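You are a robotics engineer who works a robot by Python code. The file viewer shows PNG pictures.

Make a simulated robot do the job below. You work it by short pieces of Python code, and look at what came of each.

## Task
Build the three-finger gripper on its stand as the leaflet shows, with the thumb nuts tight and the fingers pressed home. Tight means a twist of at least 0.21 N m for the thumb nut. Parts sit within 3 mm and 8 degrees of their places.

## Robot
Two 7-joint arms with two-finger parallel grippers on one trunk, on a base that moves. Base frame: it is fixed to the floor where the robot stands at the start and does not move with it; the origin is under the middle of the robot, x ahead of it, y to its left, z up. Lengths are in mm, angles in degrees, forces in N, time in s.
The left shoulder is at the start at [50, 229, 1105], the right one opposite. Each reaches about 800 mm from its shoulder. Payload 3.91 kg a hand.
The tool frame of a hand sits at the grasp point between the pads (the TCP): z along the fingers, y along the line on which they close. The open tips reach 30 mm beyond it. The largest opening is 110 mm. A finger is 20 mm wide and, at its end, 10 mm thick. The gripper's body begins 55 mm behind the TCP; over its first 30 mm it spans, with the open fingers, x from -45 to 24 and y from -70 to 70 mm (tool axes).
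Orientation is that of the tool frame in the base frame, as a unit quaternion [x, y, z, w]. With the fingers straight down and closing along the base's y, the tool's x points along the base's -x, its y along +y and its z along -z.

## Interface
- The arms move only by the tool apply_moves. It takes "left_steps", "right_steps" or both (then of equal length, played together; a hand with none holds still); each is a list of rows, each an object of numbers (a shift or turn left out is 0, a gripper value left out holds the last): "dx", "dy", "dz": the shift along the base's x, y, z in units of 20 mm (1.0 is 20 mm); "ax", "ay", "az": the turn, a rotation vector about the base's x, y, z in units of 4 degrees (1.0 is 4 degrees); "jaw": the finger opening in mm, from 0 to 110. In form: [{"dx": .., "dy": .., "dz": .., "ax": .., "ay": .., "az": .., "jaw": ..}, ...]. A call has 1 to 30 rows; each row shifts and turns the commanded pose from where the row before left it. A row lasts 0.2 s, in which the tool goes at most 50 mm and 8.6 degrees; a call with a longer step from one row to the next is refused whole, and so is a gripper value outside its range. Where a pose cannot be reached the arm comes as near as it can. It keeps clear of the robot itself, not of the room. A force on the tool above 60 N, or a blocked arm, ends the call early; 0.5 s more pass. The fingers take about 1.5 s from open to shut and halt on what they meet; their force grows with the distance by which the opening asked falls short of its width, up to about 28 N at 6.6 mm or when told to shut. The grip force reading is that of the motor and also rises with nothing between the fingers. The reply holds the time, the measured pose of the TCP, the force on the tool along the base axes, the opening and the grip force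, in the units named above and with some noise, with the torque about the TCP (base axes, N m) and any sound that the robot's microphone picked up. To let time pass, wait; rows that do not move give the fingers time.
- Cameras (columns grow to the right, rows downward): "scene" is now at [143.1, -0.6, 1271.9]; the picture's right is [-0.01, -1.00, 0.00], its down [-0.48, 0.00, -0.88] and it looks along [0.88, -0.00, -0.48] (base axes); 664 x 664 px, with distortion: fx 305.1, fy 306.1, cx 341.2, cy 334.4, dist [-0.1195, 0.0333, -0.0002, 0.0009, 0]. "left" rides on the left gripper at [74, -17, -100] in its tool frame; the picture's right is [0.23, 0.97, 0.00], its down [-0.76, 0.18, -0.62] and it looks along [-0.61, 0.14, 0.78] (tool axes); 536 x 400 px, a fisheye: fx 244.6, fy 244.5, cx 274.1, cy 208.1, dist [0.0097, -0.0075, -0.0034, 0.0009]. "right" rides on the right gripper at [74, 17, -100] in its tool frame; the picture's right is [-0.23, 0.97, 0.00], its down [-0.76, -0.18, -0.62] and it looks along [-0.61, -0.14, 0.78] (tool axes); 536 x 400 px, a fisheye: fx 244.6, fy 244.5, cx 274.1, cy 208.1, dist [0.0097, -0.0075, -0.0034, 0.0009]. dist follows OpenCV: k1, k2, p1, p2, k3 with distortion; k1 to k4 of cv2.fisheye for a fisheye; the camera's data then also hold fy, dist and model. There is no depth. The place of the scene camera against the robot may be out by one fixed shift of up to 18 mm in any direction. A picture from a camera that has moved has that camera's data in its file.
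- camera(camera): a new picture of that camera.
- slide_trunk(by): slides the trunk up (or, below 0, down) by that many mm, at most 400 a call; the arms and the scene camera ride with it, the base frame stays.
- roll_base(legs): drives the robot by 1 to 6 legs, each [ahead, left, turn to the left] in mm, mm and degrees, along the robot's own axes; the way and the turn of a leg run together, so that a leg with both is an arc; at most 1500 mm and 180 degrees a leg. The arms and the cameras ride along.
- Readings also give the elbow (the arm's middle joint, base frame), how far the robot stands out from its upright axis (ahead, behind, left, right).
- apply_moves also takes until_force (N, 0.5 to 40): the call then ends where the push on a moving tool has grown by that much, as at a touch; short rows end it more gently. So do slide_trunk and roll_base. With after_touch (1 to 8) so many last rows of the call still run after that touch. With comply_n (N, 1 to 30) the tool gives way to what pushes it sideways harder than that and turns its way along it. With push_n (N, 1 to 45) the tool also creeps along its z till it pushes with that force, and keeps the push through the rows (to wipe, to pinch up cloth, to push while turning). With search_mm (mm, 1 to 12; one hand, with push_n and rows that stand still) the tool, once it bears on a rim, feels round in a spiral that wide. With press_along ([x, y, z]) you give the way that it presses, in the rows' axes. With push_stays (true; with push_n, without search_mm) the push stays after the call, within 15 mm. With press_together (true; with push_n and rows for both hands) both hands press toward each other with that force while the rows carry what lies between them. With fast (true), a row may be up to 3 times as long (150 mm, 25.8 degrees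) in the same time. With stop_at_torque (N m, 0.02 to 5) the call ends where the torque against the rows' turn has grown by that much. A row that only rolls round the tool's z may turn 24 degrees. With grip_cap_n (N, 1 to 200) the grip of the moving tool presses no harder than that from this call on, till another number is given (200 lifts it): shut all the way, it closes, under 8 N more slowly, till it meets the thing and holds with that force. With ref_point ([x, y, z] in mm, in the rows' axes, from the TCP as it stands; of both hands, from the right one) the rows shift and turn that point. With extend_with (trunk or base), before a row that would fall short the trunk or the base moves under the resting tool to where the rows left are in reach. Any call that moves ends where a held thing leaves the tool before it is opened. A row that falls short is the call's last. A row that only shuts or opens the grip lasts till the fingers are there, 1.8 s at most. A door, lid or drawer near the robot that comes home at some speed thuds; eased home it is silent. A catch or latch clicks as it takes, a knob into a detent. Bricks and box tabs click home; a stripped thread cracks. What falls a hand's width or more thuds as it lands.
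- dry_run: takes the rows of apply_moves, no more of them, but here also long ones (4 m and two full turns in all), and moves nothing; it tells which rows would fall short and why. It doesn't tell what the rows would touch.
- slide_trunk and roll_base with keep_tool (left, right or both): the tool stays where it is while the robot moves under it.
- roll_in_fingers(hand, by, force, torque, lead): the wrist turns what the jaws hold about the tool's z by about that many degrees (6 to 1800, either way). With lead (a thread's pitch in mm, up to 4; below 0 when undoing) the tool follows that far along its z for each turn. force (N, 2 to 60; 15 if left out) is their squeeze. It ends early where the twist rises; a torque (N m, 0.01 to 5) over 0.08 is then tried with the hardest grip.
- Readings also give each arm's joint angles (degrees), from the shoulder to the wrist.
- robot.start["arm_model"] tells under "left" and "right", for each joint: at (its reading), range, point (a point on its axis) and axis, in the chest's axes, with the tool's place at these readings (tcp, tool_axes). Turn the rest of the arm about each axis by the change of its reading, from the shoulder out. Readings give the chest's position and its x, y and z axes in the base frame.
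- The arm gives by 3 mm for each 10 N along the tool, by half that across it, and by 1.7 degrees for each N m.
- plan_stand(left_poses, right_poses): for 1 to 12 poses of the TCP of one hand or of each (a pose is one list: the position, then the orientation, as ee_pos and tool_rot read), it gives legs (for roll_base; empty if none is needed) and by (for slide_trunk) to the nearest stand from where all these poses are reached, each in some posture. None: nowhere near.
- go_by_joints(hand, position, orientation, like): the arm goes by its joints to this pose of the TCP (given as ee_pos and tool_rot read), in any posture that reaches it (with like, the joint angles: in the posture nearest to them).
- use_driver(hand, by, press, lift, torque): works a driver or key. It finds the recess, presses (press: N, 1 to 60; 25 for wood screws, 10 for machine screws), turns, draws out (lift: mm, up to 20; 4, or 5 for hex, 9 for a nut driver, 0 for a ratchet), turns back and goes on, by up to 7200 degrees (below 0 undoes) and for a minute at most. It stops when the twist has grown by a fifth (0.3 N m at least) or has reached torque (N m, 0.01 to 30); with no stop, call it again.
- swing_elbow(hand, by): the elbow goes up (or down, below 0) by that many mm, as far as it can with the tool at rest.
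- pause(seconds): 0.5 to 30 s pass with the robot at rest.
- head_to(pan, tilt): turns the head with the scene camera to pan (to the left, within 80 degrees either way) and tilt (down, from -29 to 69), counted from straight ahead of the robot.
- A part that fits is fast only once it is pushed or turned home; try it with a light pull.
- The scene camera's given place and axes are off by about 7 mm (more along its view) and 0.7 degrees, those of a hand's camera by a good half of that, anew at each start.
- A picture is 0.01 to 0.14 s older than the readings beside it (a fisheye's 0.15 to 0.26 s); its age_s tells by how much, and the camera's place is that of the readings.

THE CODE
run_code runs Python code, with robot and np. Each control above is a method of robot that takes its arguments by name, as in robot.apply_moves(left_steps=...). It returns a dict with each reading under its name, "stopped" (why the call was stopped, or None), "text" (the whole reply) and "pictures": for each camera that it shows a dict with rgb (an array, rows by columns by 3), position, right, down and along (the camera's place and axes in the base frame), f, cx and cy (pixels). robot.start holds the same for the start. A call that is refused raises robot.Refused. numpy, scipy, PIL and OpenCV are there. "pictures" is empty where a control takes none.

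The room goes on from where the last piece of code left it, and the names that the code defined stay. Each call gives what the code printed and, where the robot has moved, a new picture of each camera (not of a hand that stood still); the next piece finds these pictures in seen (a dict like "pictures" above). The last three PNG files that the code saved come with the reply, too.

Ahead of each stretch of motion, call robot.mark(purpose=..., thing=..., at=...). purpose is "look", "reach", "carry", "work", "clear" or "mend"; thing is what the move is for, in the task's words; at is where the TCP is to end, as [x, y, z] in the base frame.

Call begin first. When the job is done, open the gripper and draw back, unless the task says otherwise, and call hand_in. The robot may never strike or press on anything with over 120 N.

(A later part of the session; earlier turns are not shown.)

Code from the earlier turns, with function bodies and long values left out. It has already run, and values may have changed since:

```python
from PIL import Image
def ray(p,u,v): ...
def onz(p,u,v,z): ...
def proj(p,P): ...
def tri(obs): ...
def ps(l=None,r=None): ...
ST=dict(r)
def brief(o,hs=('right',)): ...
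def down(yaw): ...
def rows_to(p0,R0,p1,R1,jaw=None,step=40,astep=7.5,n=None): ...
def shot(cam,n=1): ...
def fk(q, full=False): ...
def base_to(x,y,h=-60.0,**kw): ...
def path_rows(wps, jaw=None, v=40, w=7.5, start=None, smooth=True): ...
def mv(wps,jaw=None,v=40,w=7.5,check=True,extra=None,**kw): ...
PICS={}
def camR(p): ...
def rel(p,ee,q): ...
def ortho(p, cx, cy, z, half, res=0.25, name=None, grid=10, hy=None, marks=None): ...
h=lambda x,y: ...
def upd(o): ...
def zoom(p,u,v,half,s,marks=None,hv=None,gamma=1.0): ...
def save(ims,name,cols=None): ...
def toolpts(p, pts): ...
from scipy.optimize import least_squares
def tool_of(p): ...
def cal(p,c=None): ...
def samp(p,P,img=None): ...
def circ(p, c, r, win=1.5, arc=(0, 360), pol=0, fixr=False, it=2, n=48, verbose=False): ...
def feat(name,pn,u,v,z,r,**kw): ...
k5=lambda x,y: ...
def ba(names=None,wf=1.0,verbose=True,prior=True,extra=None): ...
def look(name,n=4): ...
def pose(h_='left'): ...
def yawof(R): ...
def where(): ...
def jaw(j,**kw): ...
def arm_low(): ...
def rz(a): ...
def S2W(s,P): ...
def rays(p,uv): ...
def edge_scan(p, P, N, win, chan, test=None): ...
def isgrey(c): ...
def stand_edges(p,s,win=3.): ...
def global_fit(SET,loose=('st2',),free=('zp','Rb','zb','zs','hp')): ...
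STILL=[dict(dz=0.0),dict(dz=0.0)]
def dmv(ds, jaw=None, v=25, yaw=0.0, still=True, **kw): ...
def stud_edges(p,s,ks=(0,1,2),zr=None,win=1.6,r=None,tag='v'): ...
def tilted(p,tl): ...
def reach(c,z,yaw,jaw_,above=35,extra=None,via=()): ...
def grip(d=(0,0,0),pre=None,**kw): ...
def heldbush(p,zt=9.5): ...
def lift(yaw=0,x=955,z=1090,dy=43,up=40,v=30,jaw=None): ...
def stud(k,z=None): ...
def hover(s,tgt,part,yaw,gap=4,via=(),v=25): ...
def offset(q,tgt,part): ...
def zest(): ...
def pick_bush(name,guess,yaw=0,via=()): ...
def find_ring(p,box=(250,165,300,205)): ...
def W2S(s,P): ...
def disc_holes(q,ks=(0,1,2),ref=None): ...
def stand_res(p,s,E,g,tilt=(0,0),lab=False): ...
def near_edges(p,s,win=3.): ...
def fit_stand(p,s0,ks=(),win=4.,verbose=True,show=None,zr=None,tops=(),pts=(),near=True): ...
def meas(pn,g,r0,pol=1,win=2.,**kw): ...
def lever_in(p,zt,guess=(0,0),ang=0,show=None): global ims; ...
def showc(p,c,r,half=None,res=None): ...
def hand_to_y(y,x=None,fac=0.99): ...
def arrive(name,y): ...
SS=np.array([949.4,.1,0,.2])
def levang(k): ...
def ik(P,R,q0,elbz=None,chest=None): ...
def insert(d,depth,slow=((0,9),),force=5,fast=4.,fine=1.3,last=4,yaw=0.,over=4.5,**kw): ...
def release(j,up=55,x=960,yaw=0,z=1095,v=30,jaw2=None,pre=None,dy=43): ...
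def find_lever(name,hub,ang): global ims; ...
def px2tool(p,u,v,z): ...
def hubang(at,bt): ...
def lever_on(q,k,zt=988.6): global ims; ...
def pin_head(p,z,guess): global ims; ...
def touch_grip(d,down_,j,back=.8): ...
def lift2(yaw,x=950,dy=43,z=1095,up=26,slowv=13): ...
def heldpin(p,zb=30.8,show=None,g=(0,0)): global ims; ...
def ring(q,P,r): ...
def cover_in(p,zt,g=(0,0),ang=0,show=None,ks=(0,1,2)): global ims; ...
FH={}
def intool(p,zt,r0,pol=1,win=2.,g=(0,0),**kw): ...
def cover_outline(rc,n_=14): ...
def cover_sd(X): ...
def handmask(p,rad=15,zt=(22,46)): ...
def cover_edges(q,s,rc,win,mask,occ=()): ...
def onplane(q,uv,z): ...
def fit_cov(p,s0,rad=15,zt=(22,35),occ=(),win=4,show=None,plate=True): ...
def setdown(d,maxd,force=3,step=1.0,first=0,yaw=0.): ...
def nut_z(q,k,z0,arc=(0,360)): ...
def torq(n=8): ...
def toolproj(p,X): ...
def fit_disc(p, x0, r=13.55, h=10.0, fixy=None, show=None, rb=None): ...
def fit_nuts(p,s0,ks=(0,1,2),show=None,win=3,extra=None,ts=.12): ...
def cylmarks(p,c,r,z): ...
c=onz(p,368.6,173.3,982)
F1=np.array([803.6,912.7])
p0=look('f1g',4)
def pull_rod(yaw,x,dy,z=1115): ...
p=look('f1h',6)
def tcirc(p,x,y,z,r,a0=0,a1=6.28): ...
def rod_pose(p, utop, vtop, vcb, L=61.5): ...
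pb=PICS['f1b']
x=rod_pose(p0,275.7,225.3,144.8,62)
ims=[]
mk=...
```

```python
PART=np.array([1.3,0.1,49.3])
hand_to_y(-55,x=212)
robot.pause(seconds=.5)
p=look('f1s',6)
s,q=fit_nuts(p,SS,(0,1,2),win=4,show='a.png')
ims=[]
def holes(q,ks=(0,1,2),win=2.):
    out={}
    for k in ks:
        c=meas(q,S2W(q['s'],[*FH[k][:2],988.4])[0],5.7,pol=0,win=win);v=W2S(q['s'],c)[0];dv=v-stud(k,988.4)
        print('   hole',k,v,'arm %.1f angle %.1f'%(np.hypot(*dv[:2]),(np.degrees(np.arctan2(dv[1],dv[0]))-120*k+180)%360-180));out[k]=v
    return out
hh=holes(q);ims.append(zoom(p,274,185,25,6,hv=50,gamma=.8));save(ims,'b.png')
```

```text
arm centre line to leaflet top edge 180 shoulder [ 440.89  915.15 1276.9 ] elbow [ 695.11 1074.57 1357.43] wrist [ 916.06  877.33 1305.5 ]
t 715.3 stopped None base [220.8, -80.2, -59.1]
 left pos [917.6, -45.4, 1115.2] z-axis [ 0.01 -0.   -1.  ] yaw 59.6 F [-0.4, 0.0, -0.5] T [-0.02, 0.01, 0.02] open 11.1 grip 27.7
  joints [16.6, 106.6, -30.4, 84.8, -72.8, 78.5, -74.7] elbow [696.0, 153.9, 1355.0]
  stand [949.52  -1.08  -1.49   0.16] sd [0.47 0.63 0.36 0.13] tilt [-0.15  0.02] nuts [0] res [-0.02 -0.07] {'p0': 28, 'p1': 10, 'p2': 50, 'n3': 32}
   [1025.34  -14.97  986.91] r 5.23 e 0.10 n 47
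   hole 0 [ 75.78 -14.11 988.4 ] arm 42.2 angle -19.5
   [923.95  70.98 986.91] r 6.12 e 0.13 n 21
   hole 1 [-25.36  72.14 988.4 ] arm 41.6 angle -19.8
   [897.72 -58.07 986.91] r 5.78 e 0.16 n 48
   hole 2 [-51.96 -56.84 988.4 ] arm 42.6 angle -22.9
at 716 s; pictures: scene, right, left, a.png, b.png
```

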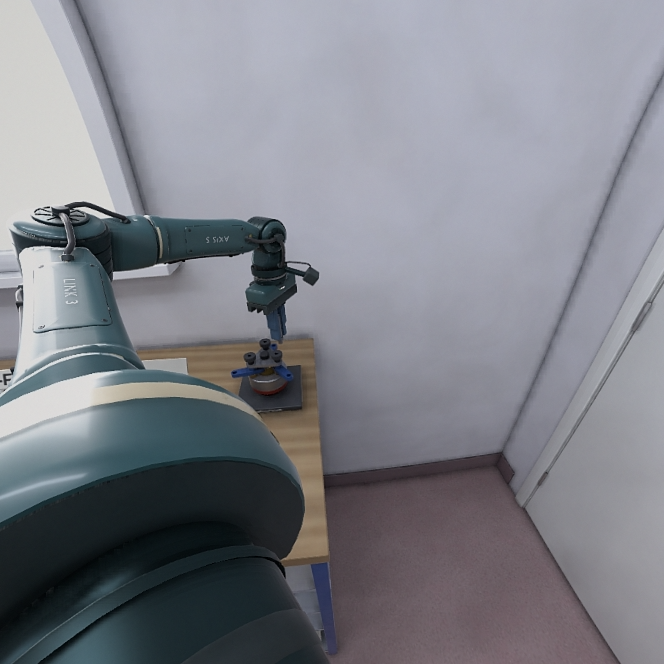

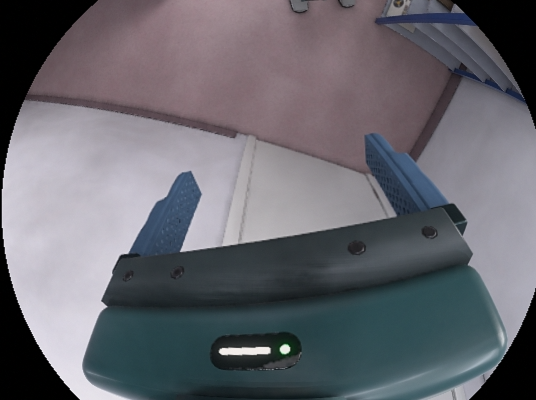

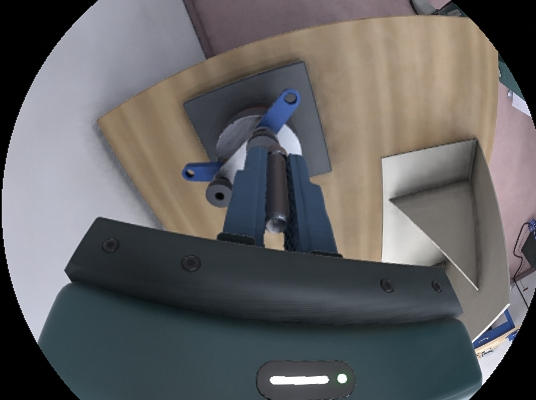

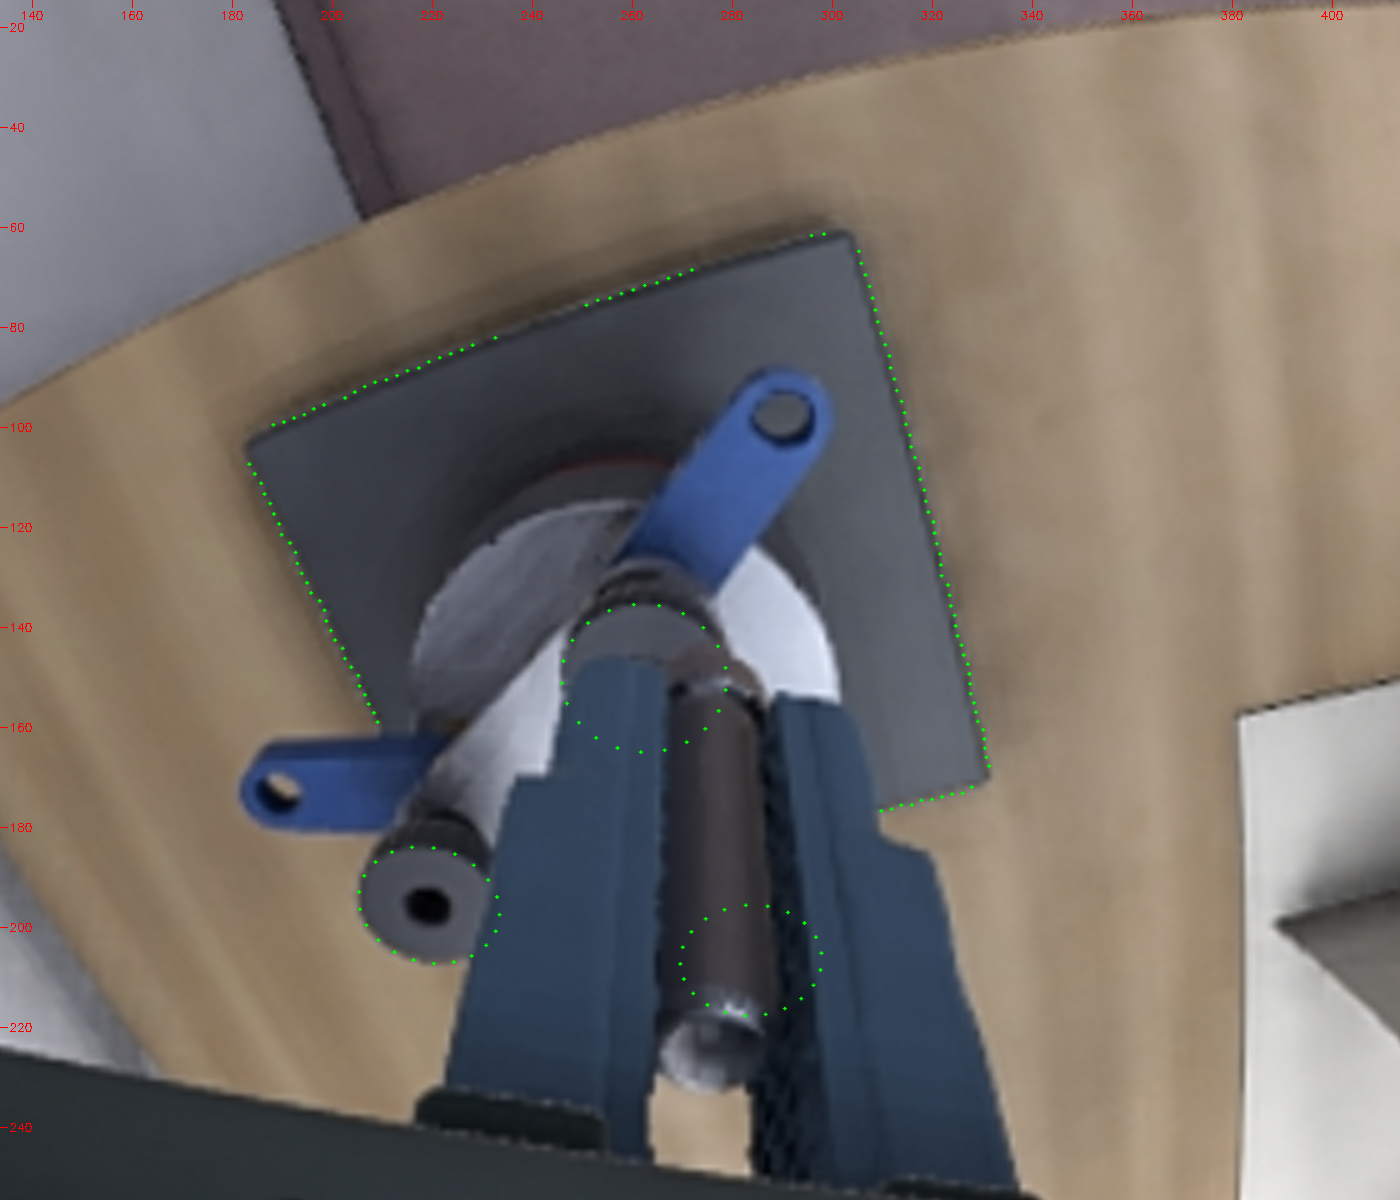

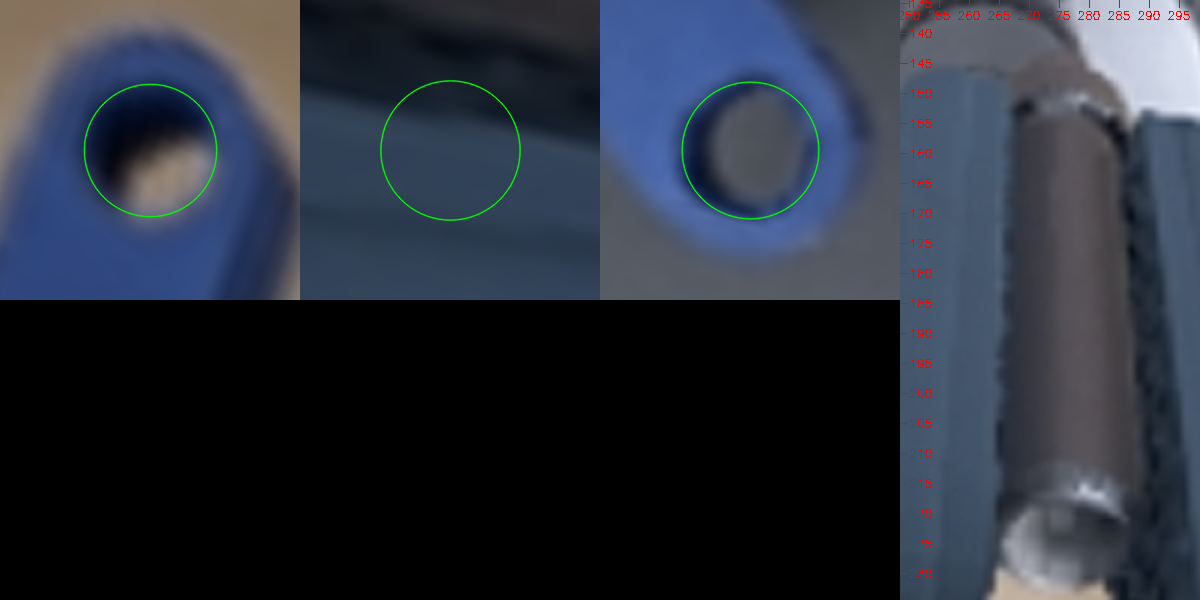

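```python
H2=np.array([-51.9,-57.0,988.4])
hover(s,H2,PART,55,gap=20)
p=look('f1t',6)
s,q=fit_nuts(p,s,(0,1,2),win=3,show='a.png',extra=[(H2,5.7)])
ims=[];hh=holes(q,(0,2));save(ims,'b.png')
d=offset(q,hh[2],PART)
```

```text
t 717.3 stopped None base [220.8, -80.4, -59.1]
 left pos [898.0, -55.4, 1057.1] z-axis [-0. -0. -1.] yaw 54.9 F [0.2, 0.6, 0.4] T [0.0, 0.0, -0.01] open 11.1 grip 28.4
  joints [15.4, 103.7, -35.6, 89.6, -75.8, 70.8, -74.8] elbow [704.7, 151.0, 1341.5]
  > left joints allow a turn about the tool's z of: [90.0, -300.0]
  stand [948.7    0.74   0.64   0.17] sd [0.54 0.83 0.51 0.14] tilt [-0.02  0.03] nuts [] res [] {'p0': 29, 'p2': 49, 'n3': 8}
   [1024.44  -14.1   989.04] r 5.23 e 0.13 n 43
   hole 0 [ 75.7  -15.07 988.4 ] arm 42.5 angle -20.8
   [897.35 -57.12 989.04] r 5.95 e 0.13 n 43
   hole 2 [-51.52 -57.71 988.4 ] arm 42.8 angle -21.6
  offset to target [  0.49   0.23 -18.93] tool yaw rel 54.73 lean [-0.13 -0.06]
at 717 s; pictures: scene, left, a.png, b.png
```

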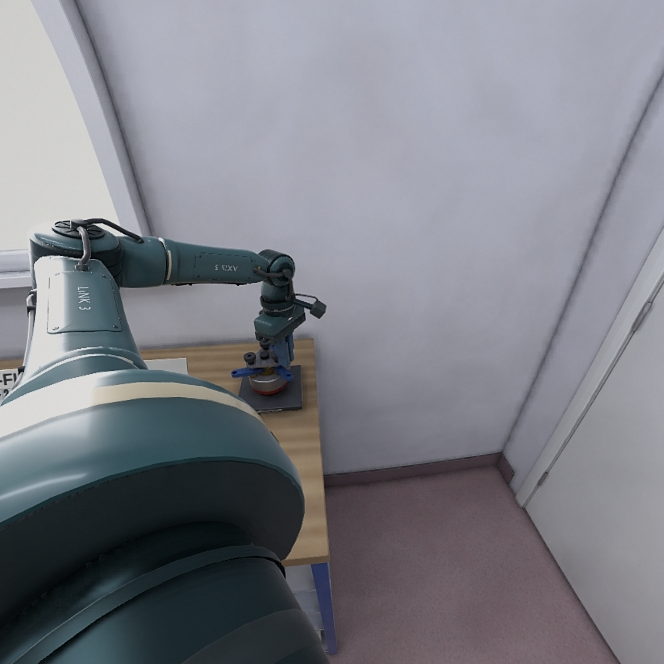

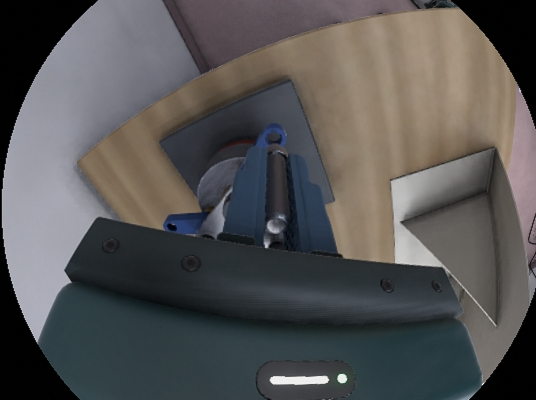

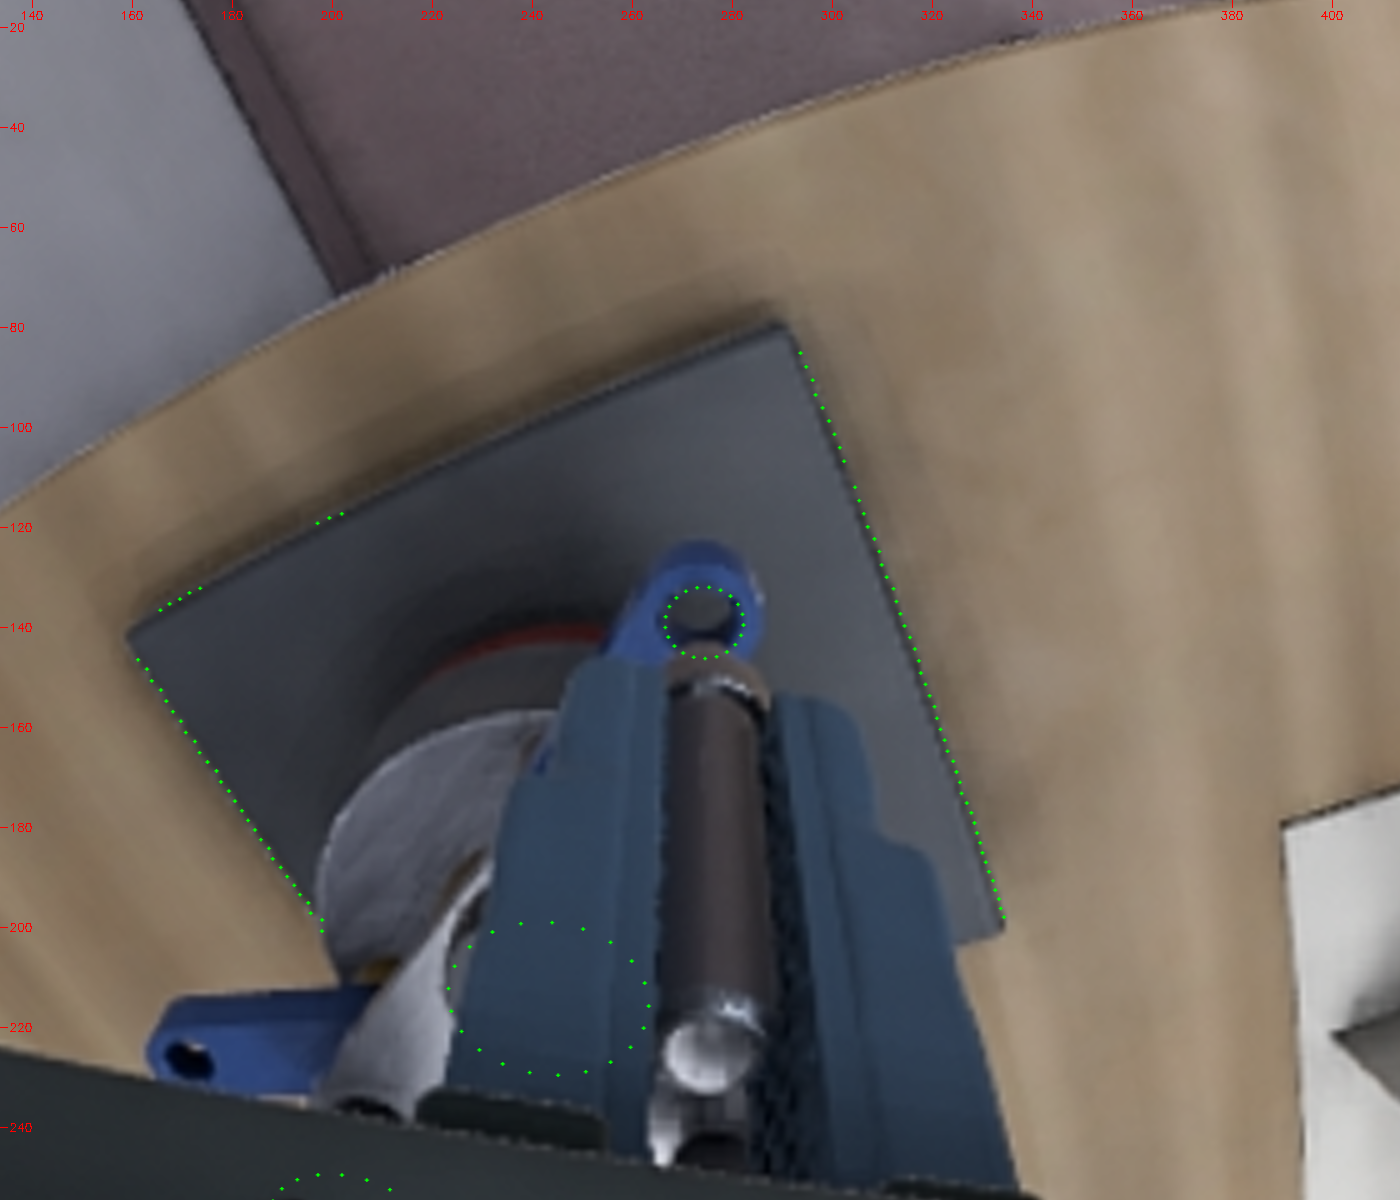

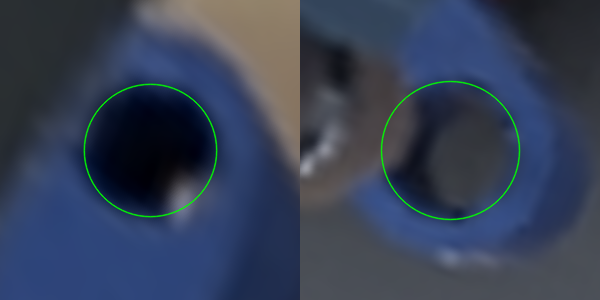

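```python
insert([.65,.4],30,slow=((15,40),),force=6,fast=4.,fine=1.1,last=4,over=3)
o=upd(robot.pause(seconds=.5));print(o['left_mean force'],o['left_torque'])
p=look('f1u',6)
s,q=fit_nuts(p,s,(),win=3,show='a.png',extra=[(H2,5.7),(H2,9)])
d=offset(q,H2,PART)
```

```text
t 721.7 stopped stopped in row 19 (left hand): the force on the tool changed by as much as was asked; the commanded pose now lies on the row's line, as far along as the tool got base [220.8, -80.5, -59.1]
 left pos [899.9, -54.9, 1029.2] z-axis [ 0.  0. -1.] yaw 54.9 F [-0.5, 0.5, 0.7] T [0.02, 0.02, 0.05] open 11.1 grip 28.0
  joints [13.9, 101.0, -36.8, 88.7, -77.9, 68.0, -74.5] elbow [708.8, 148.4, 1326.2]
  > left joints allow a turn about the tool's z of: [90.0, -250.0]
  > heard: snap
  > stopped in row 19 (left hand): the force on the tool changed by as much as was asked; the commanded pose now lies on the row's line, as far along as the tool got
  went down 28.2 of 30.0 expected
[0.39, 0.68, 0.4] [0.01, -0.01, -0.01]
code123:21: RuntimeWarning: invalid value encountered in sqrt
  sd=np.sqrt(np.diag(np.linalg.inv(o.jac.T@o.jac)))
  stand [947.8  387.42   0.77   0.12] sd [ nan  nan 0.48 0.13] tilt [-0.03  0.03] nuts [] res [] {'p0': 27, 'p2': 48}
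  offset to target [ -1.19 386.4    9.75] tool yaw rel 54.82 lean [-0.06 -0.04]
at 722 s; pictures: scene, left, a.png
```

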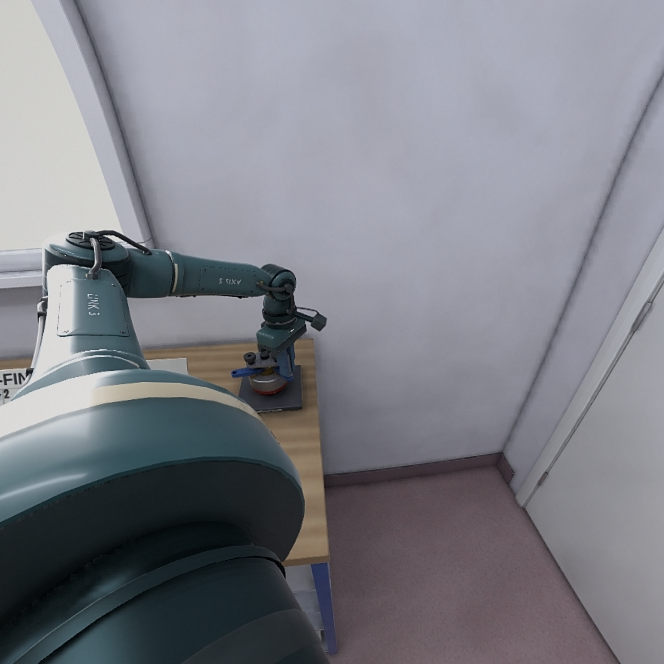

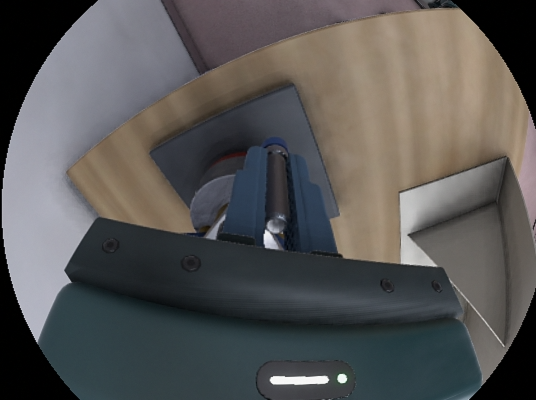

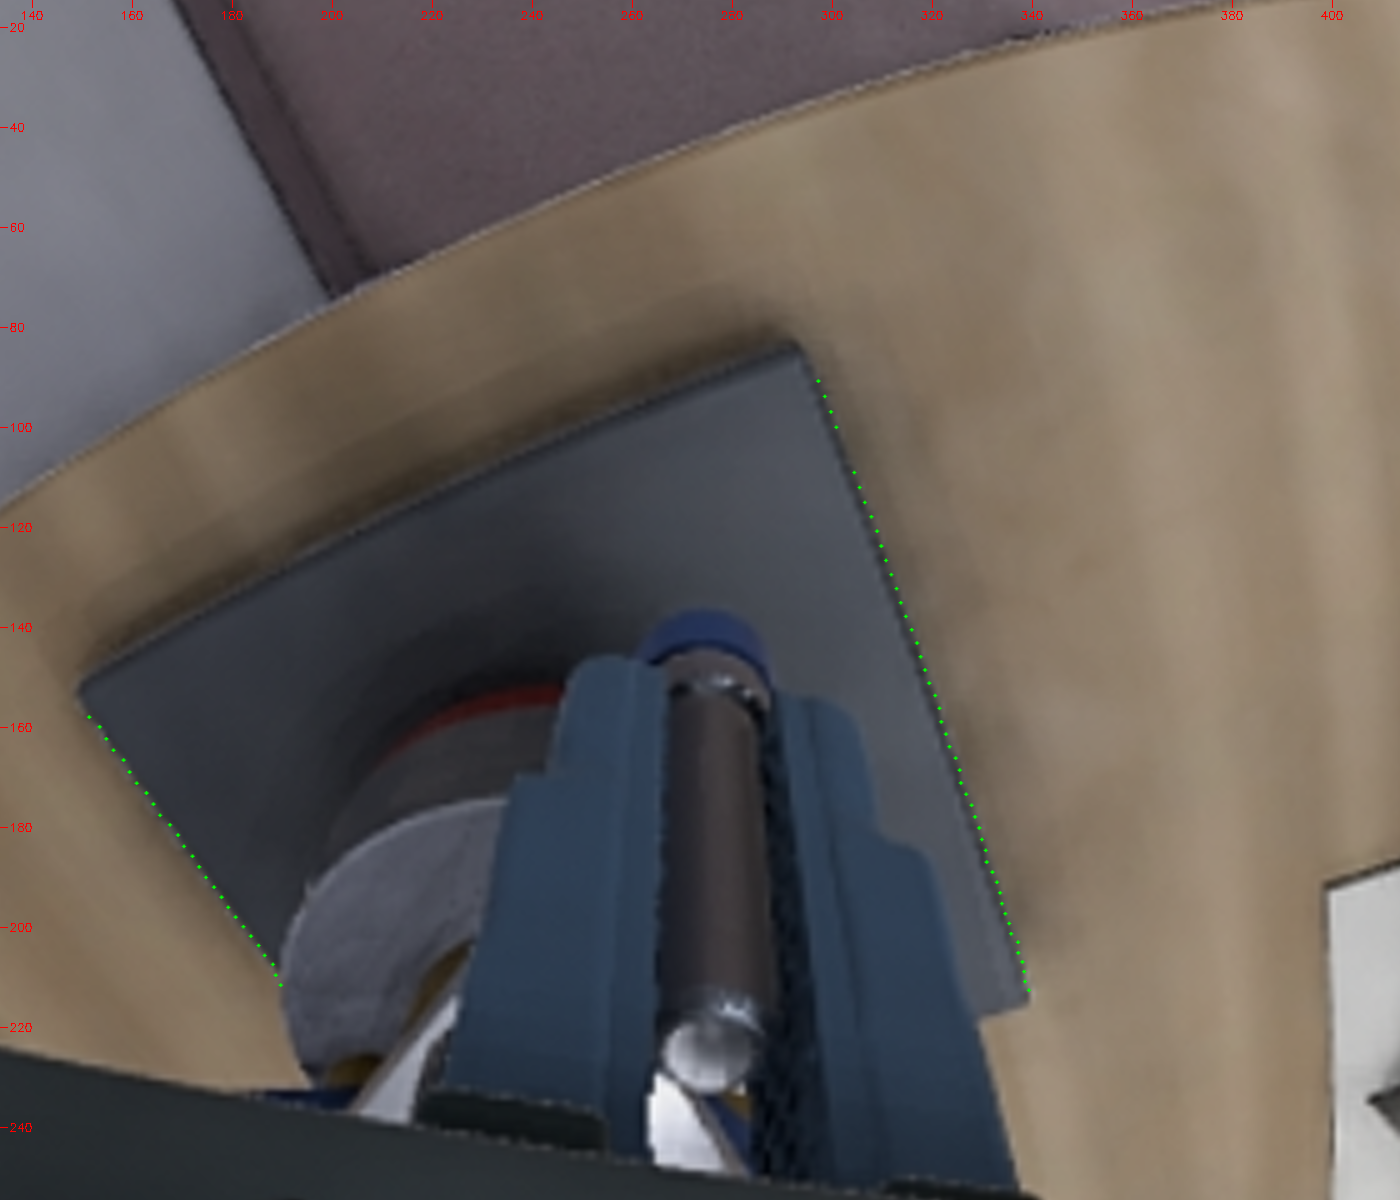

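```python
robot.mark(purpose='work',thing='steel finger',at=[899.5,-56,1027.5])
o=upd(robot.apply_moves(left_steps=[dict(dx=.02,dy=-.025),dict(dx=.02,dy=-.025)]+[dict(dz=0.)]*5,push_n=20));brief(o,('left',));print(o.get('left_mean force'))
p=look('f1v',6)
s,q=fit_nuts(p,SS,(),win=3);d=offset(q,H2,PART)
save([zoom(PICS[n],274,185,35,9,hv=60,gamma=.8) for n in('f1t','f1u','f1v')],'a.png')
```

```text
t 723.7 stopped None base [220.8, -80.4, -59.1]
 left pos [899.2, -57.2, 1028.2] z-axis [ 0.01  0.   -1.  ] yaw 54.8 F [-1.3, 4.2, 18.0] T [0.24, 0.06, 0.04] open 11.1 grip 27.5
  joints [13.6, 100.3, -36.1, 88.3, -79.0, 68.4, -74.1] elbow [707.9, 146.4, 1321.1]
  > left joints allow a turn about the tool's z of: [90.0, -250.0]
[-3.62, 3.99, 18.63]
  stand [ 949.34 -191.42    0.86    0.15] sd [ nan  nan 0.49 0.13] tilt [-0.03  0.03] nuts [] res [] {'p0': 27, 'p2': 48}
  offset to target [  -0.29 -191.08   10.3 ] tool yaw rel 54.80 lean [0.27 0.26]
at 724 s; pictures: scene, a.png
```

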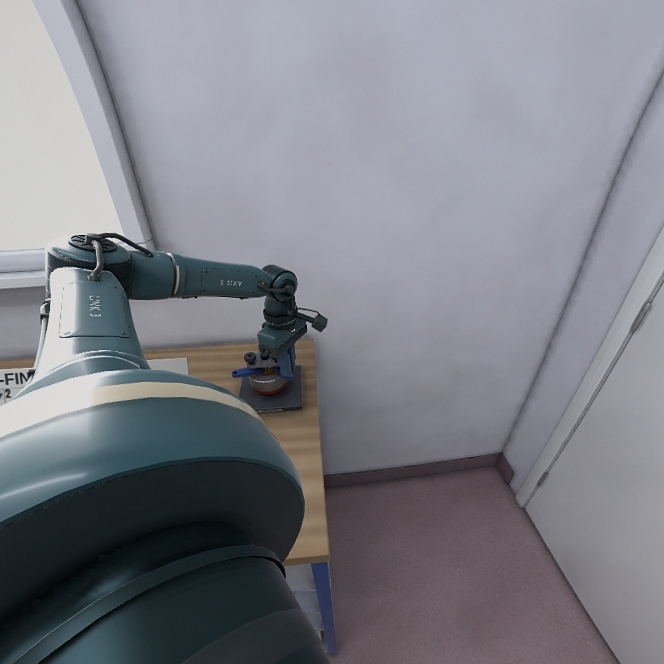

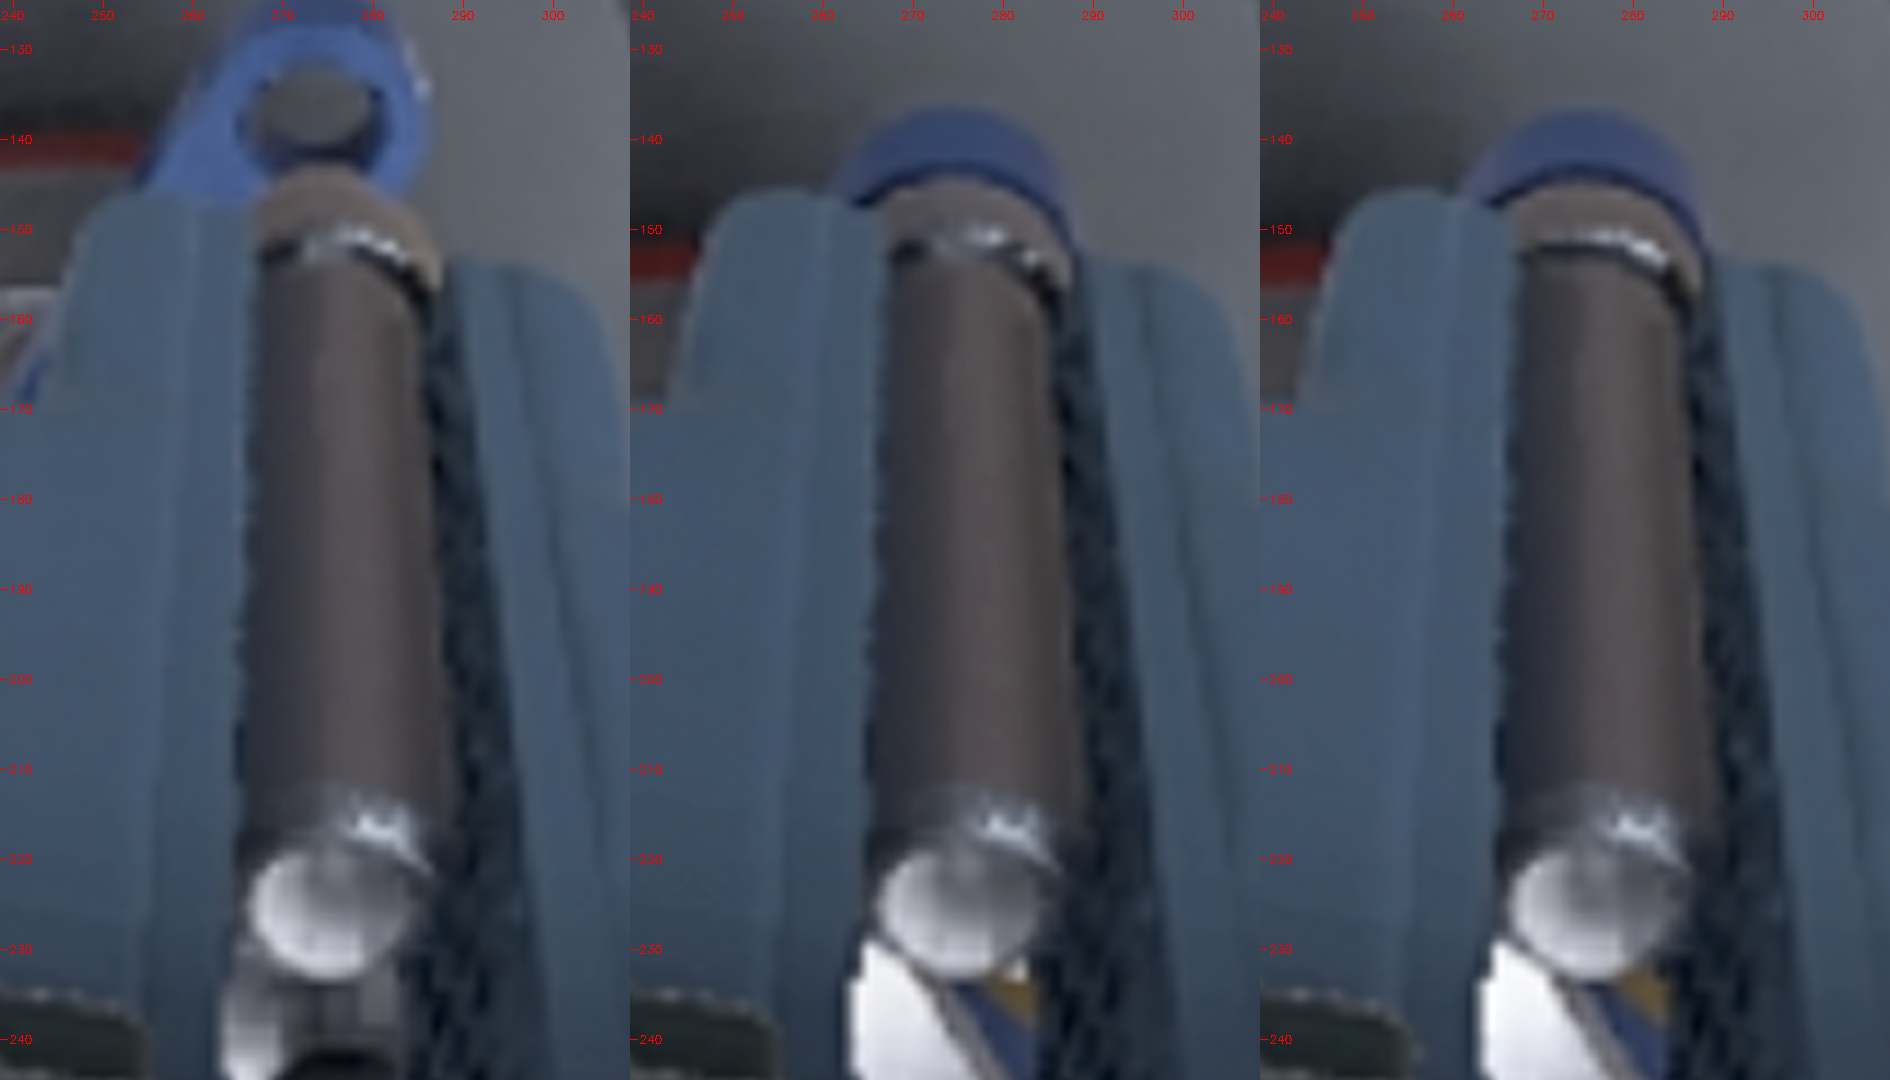

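```python
o=upd(robot.pause(seconds=.5));print(o['left_mean force'],o['left_torque'],o['left_ee_pos'])
```

```text
[-2.04, 4.04, 18.46] [0.21, 0.09, 0.02] [899.2, -57.3, 1028.1]
at 724 s; pictures: scene
```

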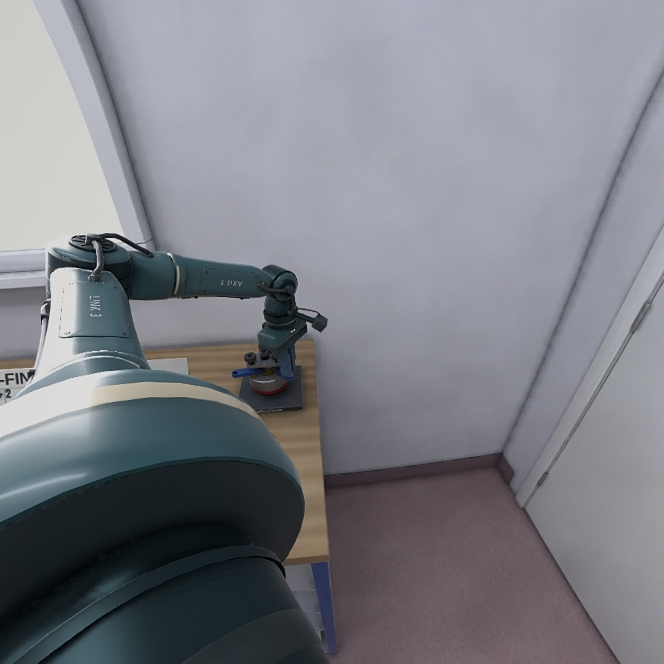

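```python
o=upd(robot.apply_moves(left_steps=[dict(dx=-.02,dy=.03,dz=.075)]+STILL));brief(o,('left',));print(o.get('left_mean force'))
```

```text
t 724.9 stopped None base [220.8, -80.5, -59.1]
 left pos [899.4, -57.4, 1028.2] z-axis [ 0.  0. -1.] yaw 54.9 F [-2.2, 1.9, 16.0] T [0.16, 0.03, 0.04] open 11.1 grip 28.1
  joints [13.7, 100.3, -36.2, 88.2, -78.7, 68.3, -74.3] elbow [708.0, 150.3, 1326.5]
  > left joints allow a turn about the tool's z of: [90.0, -250.0]
[-1.5, 2.21, 15.66]
at 725 s; pictures: scene
```

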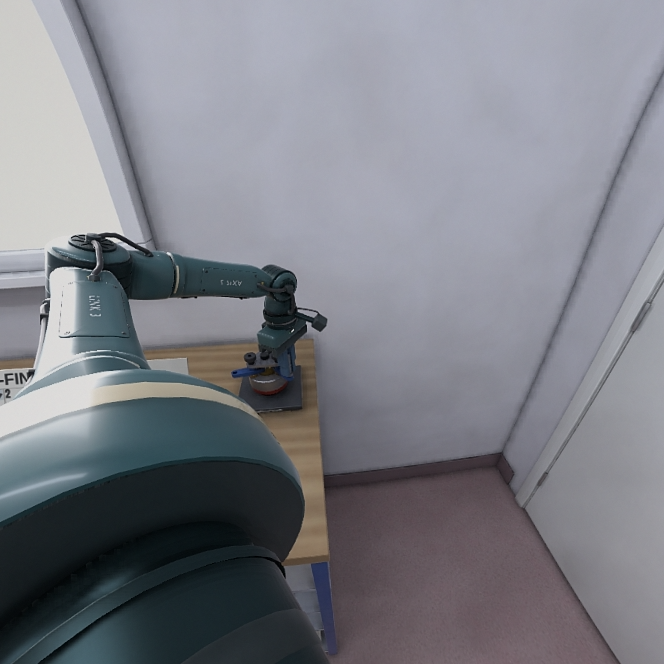

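```python
o=upd(robot.apply_moves(left_steps=[dict(dx=-.015,dy=.02,dz=.18),dict(dz=.14)]+STILL));brief(o,('left',));F=o['left_mean force'];print(F)
if F[2]>-2:
    k=(15.66-F[2])/6.4;step=min((F[2]+3)/k,3.5)
    o=upd(robot.apply_moves(left_steps=[dict(dz=float(step/20))]+STILL));brief(o,('left',));print(step,o['left_mean force'])
p=look('f1w',6)
save([zoom(PICS[n],274,165,30,10,hv=40,gamma=.8) for n in('f1u','f1v','f1w')],'a.png')
```

```text
t 725.8 stopped None base [220.8, -80.4, -59.1]
 left pos [899.5, -57.3, 1028.4] z-axis [ 0. -0. -1.] yaw 54.9 F [1.1, 0.7, 5.3] T [0.06, -0.01, 0.0] open 11.1 grip 27.6
  joints [13.8, 100.8, -36.5, 88.6, -78.1, 68.0, -74.4] elbow [705.7, 147.2, 1326.1]
  > left joints allow a turn about the tool's z of: [90.0, -250.0]
[1.79, 0.38, 4.9]
t 726.5 stopped None base [220.8, -80.4, -59.1]
 left pos [899.5, -57.2, 1028.6] z-axis [ 0. -0. -1.] yaw 54.8 F [2.8, -0.1, -0.7] T [-0.03, 0.0, -0.03] open 11.1 grip 28.2
  joints [13.8, 101.0, -36.6, 88.7, -77.9, 67.9, -74.5] elbow [706.3, 147.5, 1329.6]
  > left joints allow a turn about the tool's z of: [90.0, -250.0]
3.5 [3.41, -0.16, 0.11]
at 727 s; pictures: scene, a.png
```

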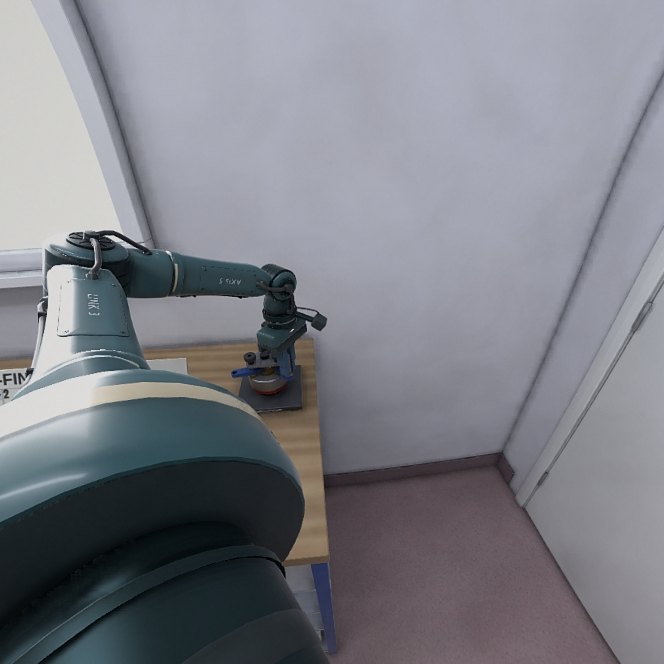

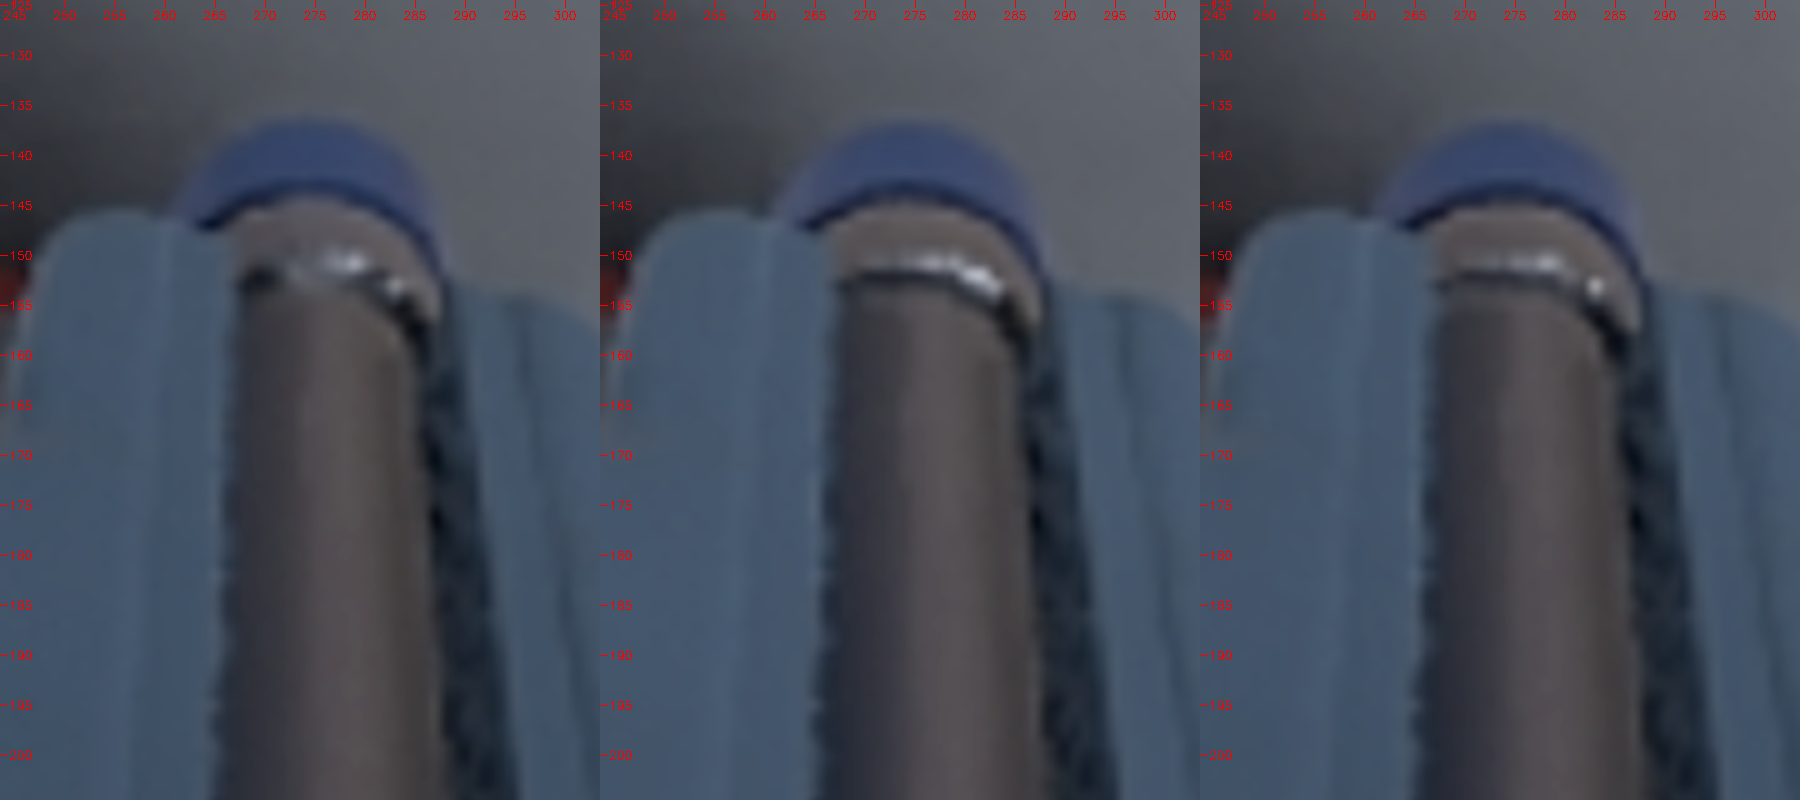

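```python
o=upd(robot.apply_moves(left_steps=[dict(dx=.03,dz=.12)]+STILL));brief(o,('left',));print(o['left_mean force'])
p=look('f1x',6)
save([zoom(PICS[n],274,165,30,10,hv=40,gamma=.8) for n in('f1w','f1x')],'a.png')
```

```text
t 727.2 stopped None base [220.8, -80.4, -59.1]
 left pos [899.6, -57.1, 1028.7] z-axis [-0.   -0.01 -1.  ] yaw 54.9 F [0.5, 0.2, -6.4] T [-0.12, 0.02, -0.02] open 11.1 grip 28.4
  joints [13.9, 100.9, -36.6, 88.6, -77.7, 68.2, -74.6] elbow [706.6, 148.4, 1328.7]
  > left joints allow a turn about the tool's z of: [90.0, -250.0]
[1.36, 0.22, -4.88]
at 727 s; pictures: scene, a.png
```

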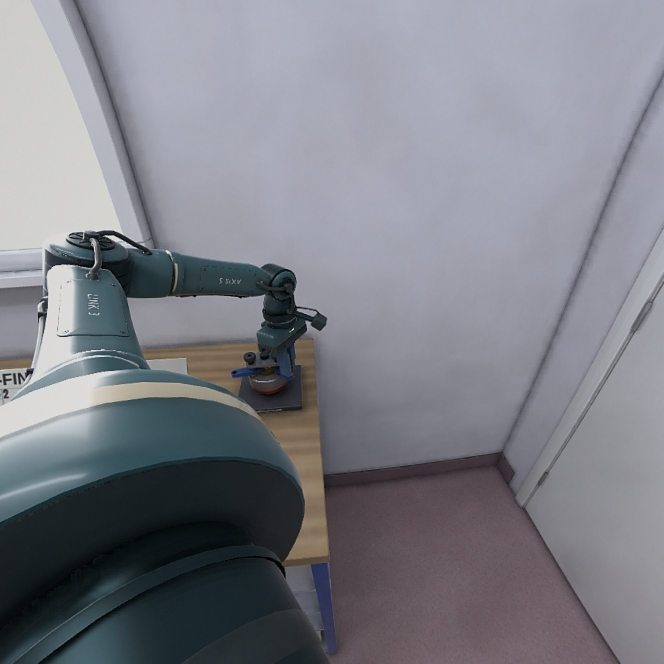

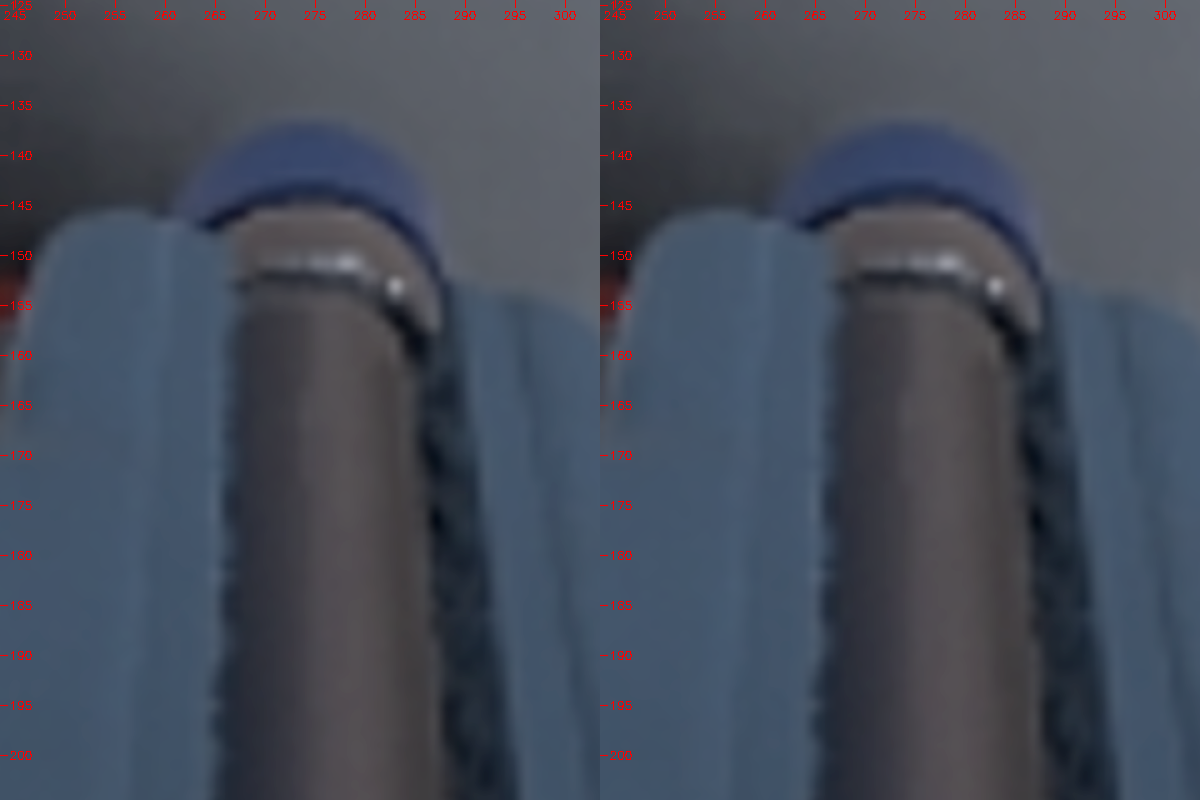

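```python
robot.mark(purpose='clear',thing='steel finger',at=[920,-45,1118])
release(28,up=60,x=915,yaw=135,z=1118,dy=40)
robot.pause(seconds=.5)
p=look('f1done',5)
Image.fromarray(zoom(p,274,135,140,4,hv=120)).save('b.png')
robot.mark(purpose='reach',thing='steel finger',at=[802,958,960])
hand_to_y(945,x=208)
robot.pause(seconds=.5)
p=look('f2a',5)
F2=np.array([801.7,957.8])
Image.fromarray(zoom(p,300,190,90,6,hv=70,marks=np.concatenate([cylmarks(p,F2,6,981),cylmarks(p,F2,8,921)]))).save('a.png')
```

```text
t 731.7 stopped None base [220.8, -80.5, -59.1]
 left pos [923.0, -40.3, 1120.4] z-axis [-0.01  0.01 -1.  ] yaw 135.2 F [0.5, 0.2, -0.5] T [0.02, 0.06, -0.01] open 28.3 grip 0.0
  joints [8.4, 110.2, -27.2, 82.4, -67.1, 76.3, -2.5] elbow [694.9, 143.6, 1373.8]
  > left joints allow a turn about the tool's z of: [170.0, -210.0]
  arm centre line to leaflet top edge 194 shoulder [ 441.51   -5.42 1276.49] elbow [ 695.58  142.8  1376.49] wrist [ 924.47  -40.52 1310.02]
t 737.1 stopped None base [195.7, 899.3, -58.3]
 left pos [899.7, 948.5, 1119.8] z-axis [-0.01  0.   -1.  ] yaw 135.7 F [-0.4, -0.3, 0.6] T [0.02, 0.0, 0.0] open 28.3 grip 0.0
  joints [8.5, 110.1, -27.2, 82.5, -67.1, 76.2, -2.6] elbow [667.7, 1128.7, 1376.8]
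at 738 s; pictures: scene, right, left, b.png, a.png
```

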